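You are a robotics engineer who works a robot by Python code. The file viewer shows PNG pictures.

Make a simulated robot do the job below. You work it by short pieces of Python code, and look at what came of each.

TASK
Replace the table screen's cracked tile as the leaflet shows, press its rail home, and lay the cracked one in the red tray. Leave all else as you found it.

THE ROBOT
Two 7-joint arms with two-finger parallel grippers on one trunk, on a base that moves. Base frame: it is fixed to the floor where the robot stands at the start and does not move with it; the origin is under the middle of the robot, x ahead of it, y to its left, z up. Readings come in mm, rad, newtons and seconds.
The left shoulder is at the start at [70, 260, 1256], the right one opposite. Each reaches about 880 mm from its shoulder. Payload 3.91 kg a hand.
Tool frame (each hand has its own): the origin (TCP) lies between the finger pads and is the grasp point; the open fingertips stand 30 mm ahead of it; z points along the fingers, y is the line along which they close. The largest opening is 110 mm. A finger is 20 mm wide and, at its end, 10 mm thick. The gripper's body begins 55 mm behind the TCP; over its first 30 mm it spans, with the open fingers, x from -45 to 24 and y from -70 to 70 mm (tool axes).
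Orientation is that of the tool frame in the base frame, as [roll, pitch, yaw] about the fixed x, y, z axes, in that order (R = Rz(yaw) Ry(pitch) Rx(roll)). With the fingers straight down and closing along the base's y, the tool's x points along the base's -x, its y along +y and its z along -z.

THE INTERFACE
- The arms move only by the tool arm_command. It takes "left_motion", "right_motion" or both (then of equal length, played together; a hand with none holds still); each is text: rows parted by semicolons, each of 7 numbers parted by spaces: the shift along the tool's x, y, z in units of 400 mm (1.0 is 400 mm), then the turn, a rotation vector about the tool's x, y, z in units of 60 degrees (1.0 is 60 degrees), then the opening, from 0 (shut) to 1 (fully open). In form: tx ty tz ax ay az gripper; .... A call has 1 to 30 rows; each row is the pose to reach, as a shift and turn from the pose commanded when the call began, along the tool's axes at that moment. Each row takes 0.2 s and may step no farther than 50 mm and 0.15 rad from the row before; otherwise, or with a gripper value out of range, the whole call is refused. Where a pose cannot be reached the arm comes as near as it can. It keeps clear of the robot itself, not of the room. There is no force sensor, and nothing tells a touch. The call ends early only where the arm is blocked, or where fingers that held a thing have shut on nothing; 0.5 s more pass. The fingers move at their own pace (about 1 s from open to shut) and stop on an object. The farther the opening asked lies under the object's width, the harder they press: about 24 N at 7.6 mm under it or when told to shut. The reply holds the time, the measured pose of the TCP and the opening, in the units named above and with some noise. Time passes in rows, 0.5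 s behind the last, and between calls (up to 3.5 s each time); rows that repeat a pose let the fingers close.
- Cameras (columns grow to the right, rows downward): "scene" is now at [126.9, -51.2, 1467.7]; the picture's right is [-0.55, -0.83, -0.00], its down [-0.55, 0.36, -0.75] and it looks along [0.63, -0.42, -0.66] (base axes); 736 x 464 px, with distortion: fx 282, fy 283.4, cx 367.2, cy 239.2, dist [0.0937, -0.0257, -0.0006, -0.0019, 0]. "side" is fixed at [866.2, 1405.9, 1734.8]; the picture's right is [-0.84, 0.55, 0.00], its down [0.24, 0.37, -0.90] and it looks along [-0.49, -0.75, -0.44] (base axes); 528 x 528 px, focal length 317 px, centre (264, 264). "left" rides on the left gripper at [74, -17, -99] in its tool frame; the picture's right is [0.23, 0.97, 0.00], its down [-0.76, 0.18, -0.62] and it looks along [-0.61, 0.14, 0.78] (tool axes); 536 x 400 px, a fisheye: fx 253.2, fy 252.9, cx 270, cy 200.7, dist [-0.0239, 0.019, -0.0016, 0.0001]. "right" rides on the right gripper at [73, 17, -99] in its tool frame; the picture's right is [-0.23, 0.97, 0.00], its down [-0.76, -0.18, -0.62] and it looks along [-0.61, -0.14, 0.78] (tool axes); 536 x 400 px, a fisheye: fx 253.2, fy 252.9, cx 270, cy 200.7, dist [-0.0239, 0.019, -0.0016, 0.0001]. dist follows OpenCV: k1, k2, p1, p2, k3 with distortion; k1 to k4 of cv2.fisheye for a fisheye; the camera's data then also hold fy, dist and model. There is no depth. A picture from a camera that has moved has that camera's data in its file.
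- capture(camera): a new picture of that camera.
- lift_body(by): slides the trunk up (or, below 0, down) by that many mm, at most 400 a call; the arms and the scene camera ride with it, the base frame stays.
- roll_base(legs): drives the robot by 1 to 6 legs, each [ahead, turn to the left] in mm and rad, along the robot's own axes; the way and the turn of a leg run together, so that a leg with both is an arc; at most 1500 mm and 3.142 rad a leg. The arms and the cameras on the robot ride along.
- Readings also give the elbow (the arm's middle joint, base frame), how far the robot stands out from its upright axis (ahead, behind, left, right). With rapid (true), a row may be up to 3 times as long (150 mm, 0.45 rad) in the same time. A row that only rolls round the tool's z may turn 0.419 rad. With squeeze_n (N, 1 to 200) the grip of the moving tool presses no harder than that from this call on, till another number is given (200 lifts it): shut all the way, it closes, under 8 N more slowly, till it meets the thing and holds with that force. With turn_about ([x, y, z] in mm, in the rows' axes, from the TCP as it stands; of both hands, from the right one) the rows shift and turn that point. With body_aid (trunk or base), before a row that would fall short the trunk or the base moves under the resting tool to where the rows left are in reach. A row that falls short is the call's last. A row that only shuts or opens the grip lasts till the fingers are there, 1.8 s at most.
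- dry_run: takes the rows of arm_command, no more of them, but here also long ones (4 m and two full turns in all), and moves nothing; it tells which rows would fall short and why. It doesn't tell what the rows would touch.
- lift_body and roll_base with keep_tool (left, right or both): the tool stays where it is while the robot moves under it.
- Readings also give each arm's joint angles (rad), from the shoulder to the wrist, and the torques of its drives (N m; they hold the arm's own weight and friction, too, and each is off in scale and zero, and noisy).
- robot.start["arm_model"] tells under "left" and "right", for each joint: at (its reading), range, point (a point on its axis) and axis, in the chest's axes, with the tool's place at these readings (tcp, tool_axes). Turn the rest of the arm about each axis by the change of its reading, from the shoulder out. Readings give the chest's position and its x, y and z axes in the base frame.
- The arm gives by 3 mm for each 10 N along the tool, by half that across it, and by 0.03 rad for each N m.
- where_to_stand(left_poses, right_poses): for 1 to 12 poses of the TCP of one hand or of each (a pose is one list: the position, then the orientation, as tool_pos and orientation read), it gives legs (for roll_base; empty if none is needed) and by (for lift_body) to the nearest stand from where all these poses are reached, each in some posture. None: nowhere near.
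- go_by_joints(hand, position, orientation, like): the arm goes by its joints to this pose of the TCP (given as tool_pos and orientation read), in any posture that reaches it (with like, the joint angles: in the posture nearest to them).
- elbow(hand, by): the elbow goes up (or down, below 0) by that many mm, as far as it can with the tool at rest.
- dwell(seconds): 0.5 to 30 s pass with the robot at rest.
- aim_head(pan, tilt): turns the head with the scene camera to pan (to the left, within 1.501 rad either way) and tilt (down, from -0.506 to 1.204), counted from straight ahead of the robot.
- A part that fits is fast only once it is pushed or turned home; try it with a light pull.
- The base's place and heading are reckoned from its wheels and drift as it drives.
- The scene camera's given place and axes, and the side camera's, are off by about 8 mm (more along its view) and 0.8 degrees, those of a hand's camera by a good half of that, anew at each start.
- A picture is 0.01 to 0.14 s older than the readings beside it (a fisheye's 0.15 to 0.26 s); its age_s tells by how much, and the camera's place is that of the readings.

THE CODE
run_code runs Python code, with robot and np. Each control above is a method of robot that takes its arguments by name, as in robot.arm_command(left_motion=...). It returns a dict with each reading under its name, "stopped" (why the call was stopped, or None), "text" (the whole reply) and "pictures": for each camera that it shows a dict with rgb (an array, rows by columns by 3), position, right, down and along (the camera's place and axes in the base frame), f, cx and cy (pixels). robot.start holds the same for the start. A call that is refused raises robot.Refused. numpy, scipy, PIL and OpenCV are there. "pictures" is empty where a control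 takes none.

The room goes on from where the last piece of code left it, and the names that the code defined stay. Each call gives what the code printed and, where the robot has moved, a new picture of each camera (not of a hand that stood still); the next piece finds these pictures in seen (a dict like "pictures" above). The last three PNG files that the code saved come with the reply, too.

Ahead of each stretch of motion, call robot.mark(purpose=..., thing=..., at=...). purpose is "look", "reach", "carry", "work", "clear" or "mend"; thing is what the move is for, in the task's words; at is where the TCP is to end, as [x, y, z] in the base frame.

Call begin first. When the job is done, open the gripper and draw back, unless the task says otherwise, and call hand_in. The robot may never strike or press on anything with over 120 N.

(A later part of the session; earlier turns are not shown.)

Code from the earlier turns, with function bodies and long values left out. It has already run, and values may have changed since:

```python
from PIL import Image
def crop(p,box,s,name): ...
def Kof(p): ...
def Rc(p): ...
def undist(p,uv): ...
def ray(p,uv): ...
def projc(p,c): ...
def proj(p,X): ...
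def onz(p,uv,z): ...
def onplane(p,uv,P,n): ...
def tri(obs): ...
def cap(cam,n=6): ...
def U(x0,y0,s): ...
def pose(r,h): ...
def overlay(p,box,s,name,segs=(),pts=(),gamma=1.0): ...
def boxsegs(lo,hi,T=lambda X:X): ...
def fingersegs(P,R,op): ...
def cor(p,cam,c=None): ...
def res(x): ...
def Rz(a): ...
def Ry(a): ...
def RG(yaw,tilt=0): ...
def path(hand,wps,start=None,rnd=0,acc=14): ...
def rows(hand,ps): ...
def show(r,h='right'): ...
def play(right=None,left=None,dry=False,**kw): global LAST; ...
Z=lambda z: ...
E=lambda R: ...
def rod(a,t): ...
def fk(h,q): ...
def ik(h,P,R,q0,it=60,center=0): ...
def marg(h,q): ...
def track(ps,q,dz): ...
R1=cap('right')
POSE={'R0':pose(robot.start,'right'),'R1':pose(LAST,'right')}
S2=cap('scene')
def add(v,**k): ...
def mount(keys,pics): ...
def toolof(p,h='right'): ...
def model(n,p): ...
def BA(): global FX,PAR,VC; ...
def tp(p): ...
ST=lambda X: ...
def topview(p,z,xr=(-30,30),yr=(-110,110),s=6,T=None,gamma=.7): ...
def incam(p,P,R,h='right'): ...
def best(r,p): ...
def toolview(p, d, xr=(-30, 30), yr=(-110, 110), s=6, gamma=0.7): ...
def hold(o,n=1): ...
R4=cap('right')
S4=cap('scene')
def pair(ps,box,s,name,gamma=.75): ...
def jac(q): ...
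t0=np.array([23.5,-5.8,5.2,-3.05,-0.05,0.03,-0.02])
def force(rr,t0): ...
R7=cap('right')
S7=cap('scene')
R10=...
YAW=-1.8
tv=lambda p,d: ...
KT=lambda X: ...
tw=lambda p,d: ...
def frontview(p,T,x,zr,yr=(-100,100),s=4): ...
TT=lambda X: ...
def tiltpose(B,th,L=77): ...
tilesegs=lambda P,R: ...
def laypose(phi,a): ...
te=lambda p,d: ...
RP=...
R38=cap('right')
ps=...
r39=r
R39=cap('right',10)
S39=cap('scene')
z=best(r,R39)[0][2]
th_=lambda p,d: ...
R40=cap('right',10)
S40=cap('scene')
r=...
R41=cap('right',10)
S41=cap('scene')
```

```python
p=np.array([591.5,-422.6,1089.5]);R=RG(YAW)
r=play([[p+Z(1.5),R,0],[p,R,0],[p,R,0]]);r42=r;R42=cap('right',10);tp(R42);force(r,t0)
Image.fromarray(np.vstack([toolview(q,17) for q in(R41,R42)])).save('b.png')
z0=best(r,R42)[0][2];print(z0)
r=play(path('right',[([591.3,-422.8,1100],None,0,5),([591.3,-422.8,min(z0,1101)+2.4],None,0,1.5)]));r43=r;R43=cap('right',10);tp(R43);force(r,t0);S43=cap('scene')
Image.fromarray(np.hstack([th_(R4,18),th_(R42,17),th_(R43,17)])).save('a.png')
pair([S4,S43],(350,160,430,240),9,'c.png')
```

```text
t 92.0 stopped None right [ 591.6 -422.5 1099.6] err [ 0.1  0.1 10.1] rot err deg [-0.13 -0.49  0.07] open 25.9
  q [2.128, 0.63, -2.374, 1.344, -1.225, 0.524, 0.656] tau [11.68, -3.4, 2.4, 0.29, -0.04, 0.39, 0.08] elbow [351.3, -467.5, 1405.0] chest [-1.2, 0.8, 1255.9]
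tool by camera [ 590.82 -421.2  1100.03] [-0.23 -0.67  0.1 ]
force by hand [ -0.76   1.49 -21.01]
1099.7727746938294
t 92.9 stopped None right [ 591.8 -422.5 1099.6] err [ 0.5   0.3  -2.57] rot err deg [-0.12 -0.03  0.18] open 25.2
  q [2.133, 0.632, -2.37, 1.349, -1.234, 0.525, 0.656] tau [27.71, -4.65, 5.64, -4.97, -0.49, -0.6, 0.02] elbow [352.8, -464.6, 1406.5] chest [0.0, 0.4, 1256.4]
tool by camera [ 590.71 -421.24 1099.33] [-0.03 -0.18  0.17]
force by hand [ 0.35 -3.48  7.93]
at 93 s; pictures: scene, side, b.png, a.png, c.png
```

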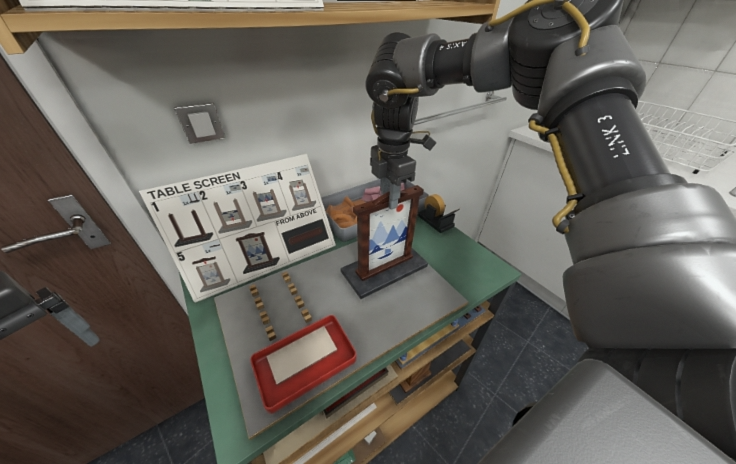

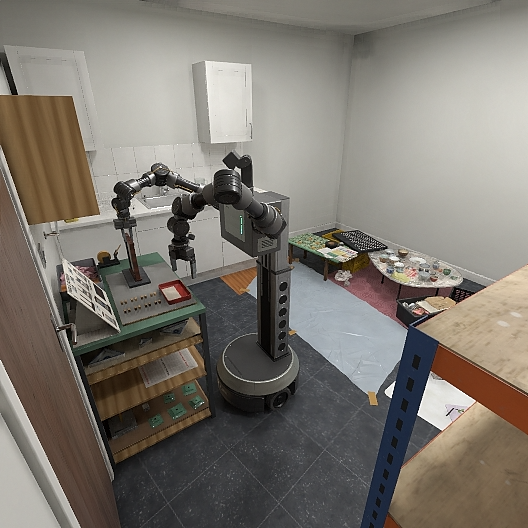

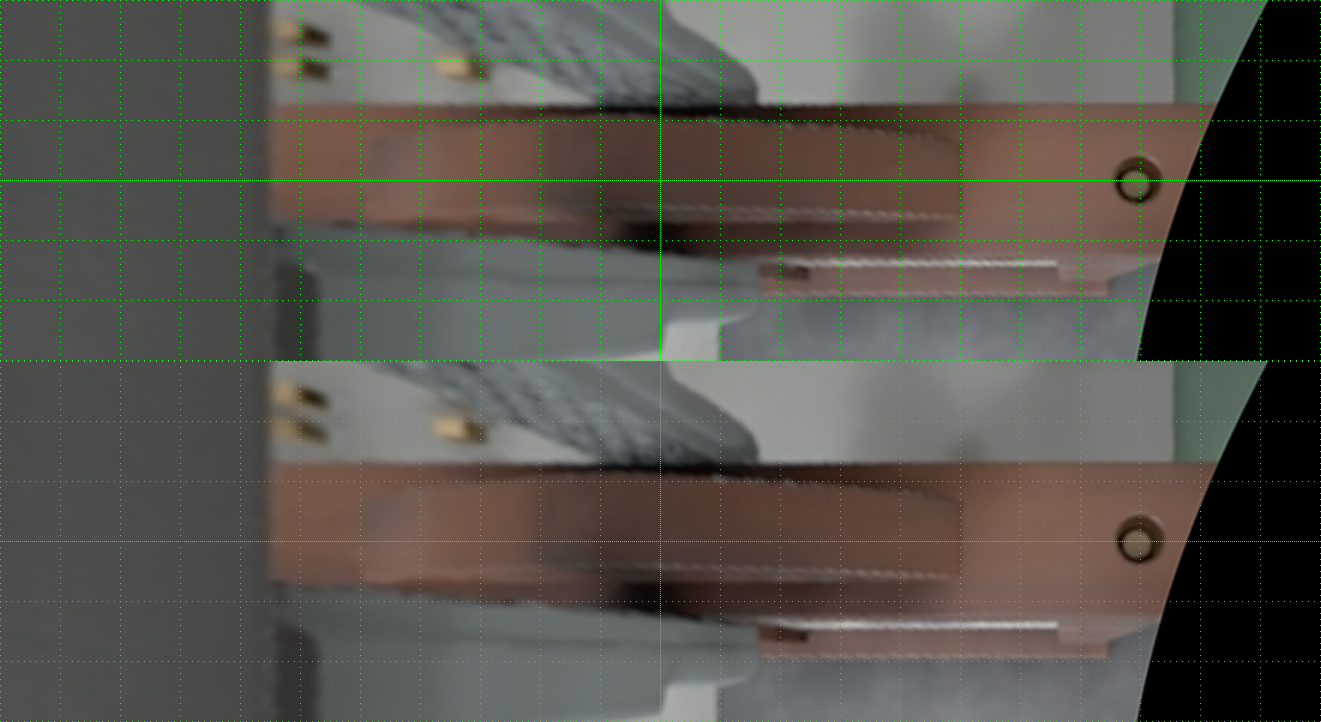

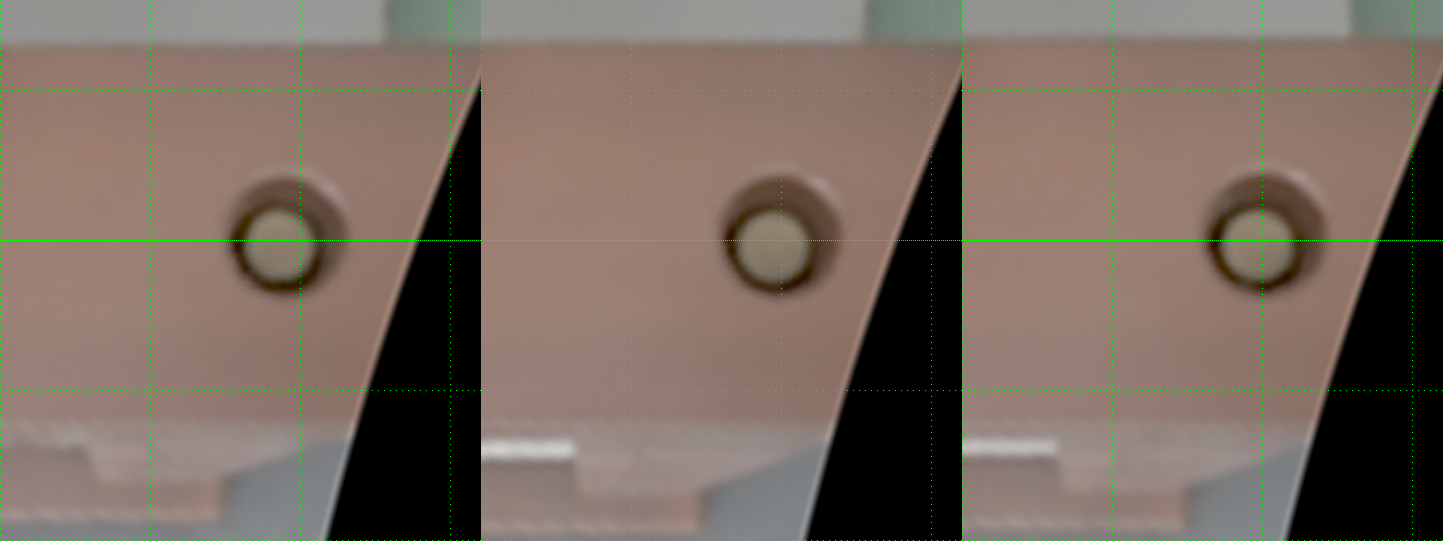

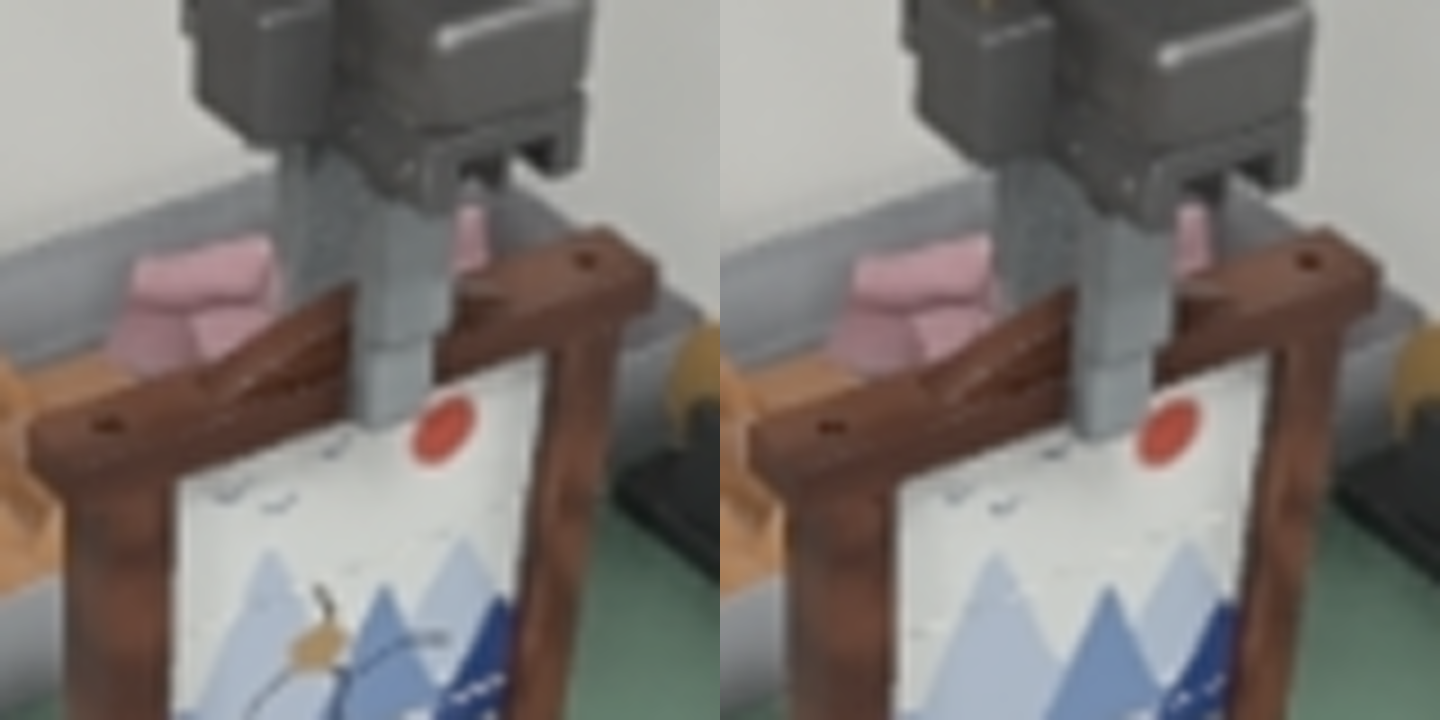

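```python
robot.mark(purpose='clear',thing='rail',at=[505,-428,1175])
p=np.array([591.3,-422.6,1099.8])
r=play([[p,R,0],[p,R,50],[p,R,50]])
if r['right_opening']>42:
    r=play(path('right',[([591.3,-422.8,1158],None,70,25),([505,-428,1175],RG(-1.35),110,35)],rnd=8));r44=r;R44=cap('right',10);S44=cap('scene',10)
    Image.fromarray(np.vstack([frontview(incam(q,*pp),ST,-12.5,(1040,1110),(-110,110),6) for q,pp in((R1,POSE['R1']),(R44,best(r44,R44)))])).save('a.png')
    pair([R1,R44],(100,10,360,265),3,'b.png')
    pair([S2,S44],(220,160,480,420),3,'c.png')
```

```text
t 93.7 stopped None right [ 591.  -422.6 1099.9] err [-0.3  0.   0.1] rot err deg [-0.   -0.15  0.07] open 50.2
  q [2.133, 0.63, -2.372, 1.346, -1.236, 0.529, 0.653] tau [23.26, -5.59, 4.95, -3.47, 0.0, 0.11, -0.11] elbow [352.2, -464.8, 1407.9] chest [-0.4, 0.2, 1256.8]
t 95.6 stopped None right [ 504.3 -428.5 1172.4] err [-0.7 -0.5 -2.6] rot err deg [0.29 0.08 0.14] open 109.8
  q [2.417, 0.787, -2.363, 1.691, -1.377, 0.541, 0.747] tau [18.15, -9.01, 6.27, -3.15, -0.13, 0.09, 0.03] elbow [274.4, -512.9, 1453.3] chest [1.1, -1.2, 1256.3]
at 96 s; pictures: scene, right, side, a.png, b.png, c.png
```

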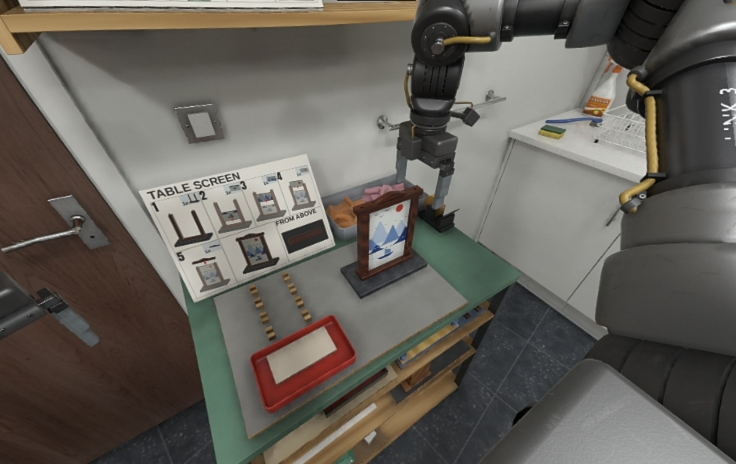

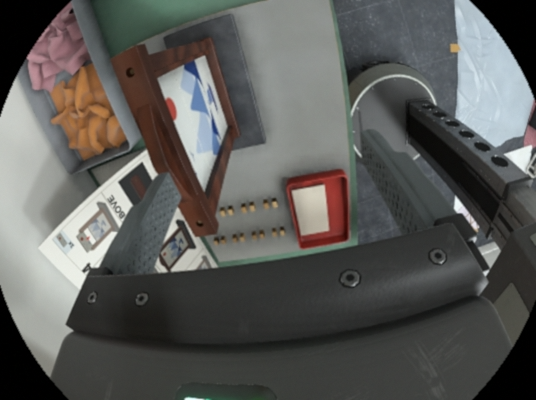

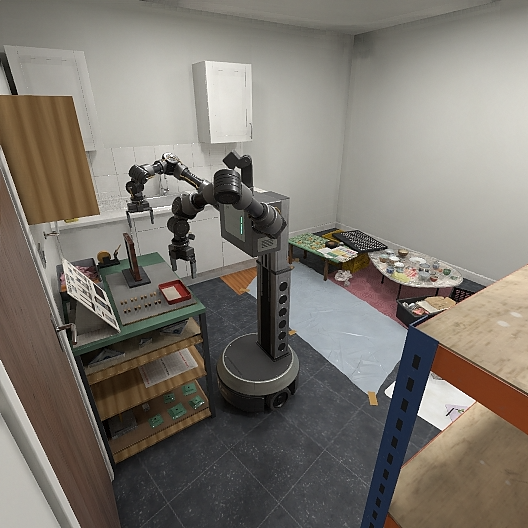

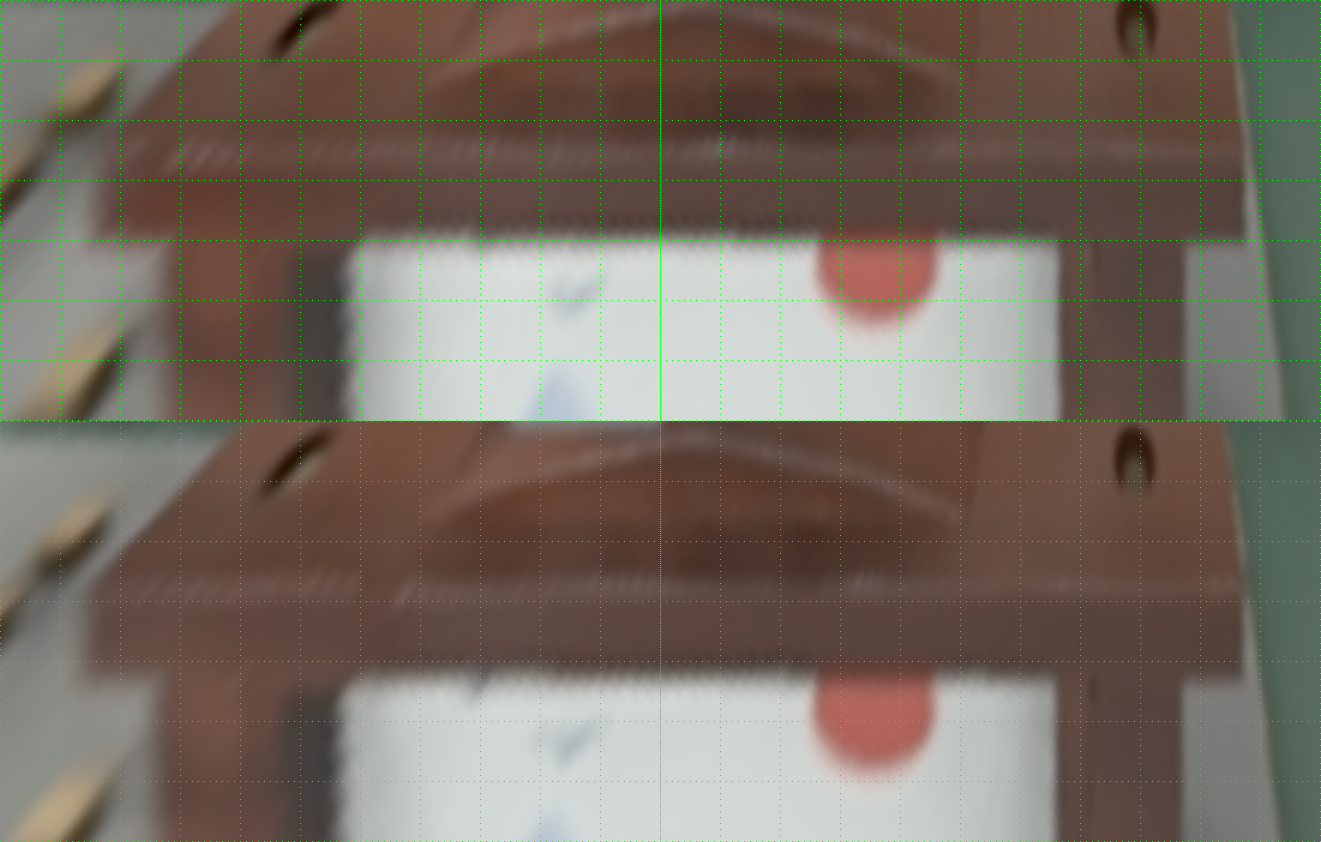

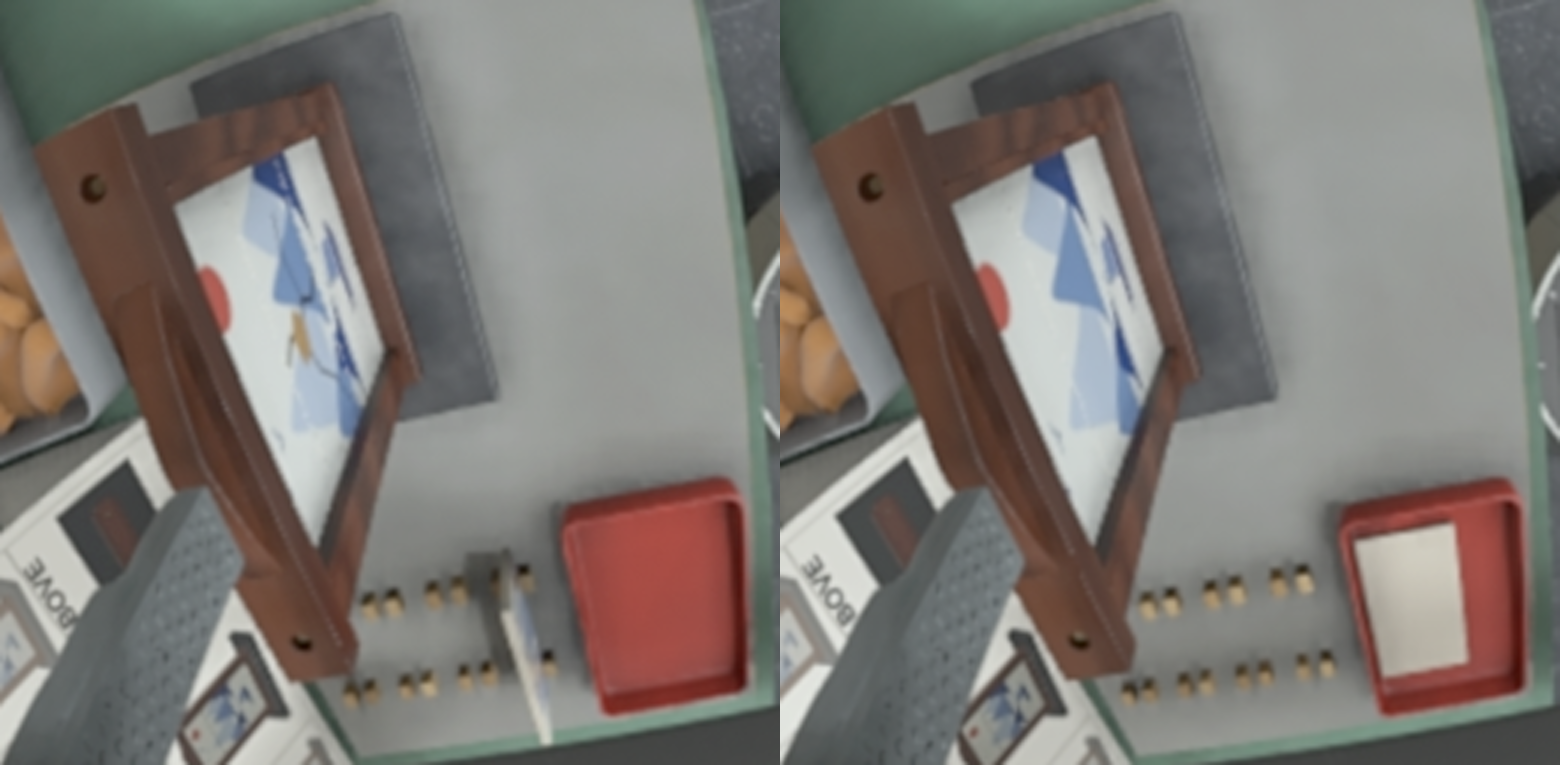

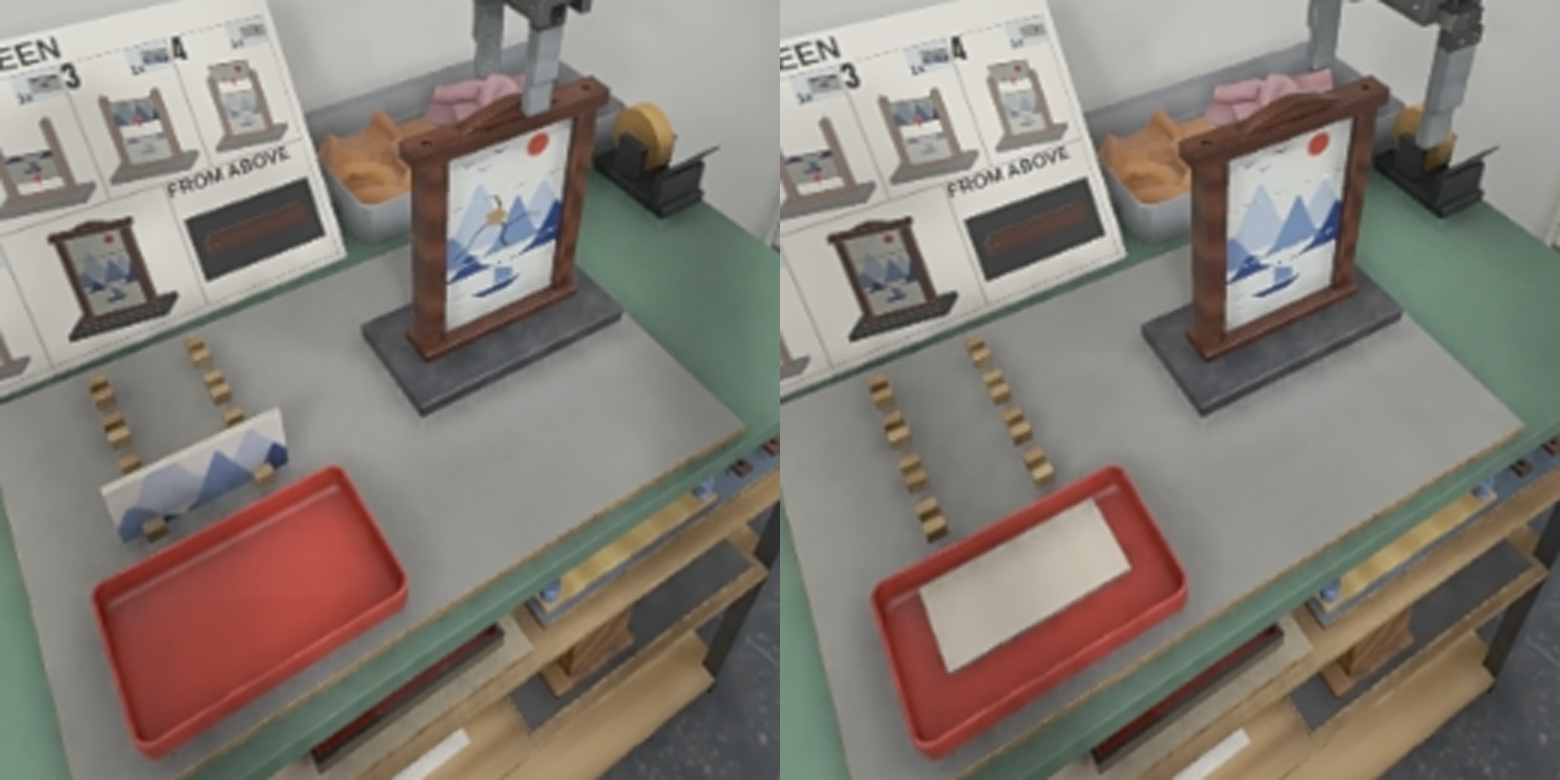

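Request:
hand_in()

```text
Handed in.
```

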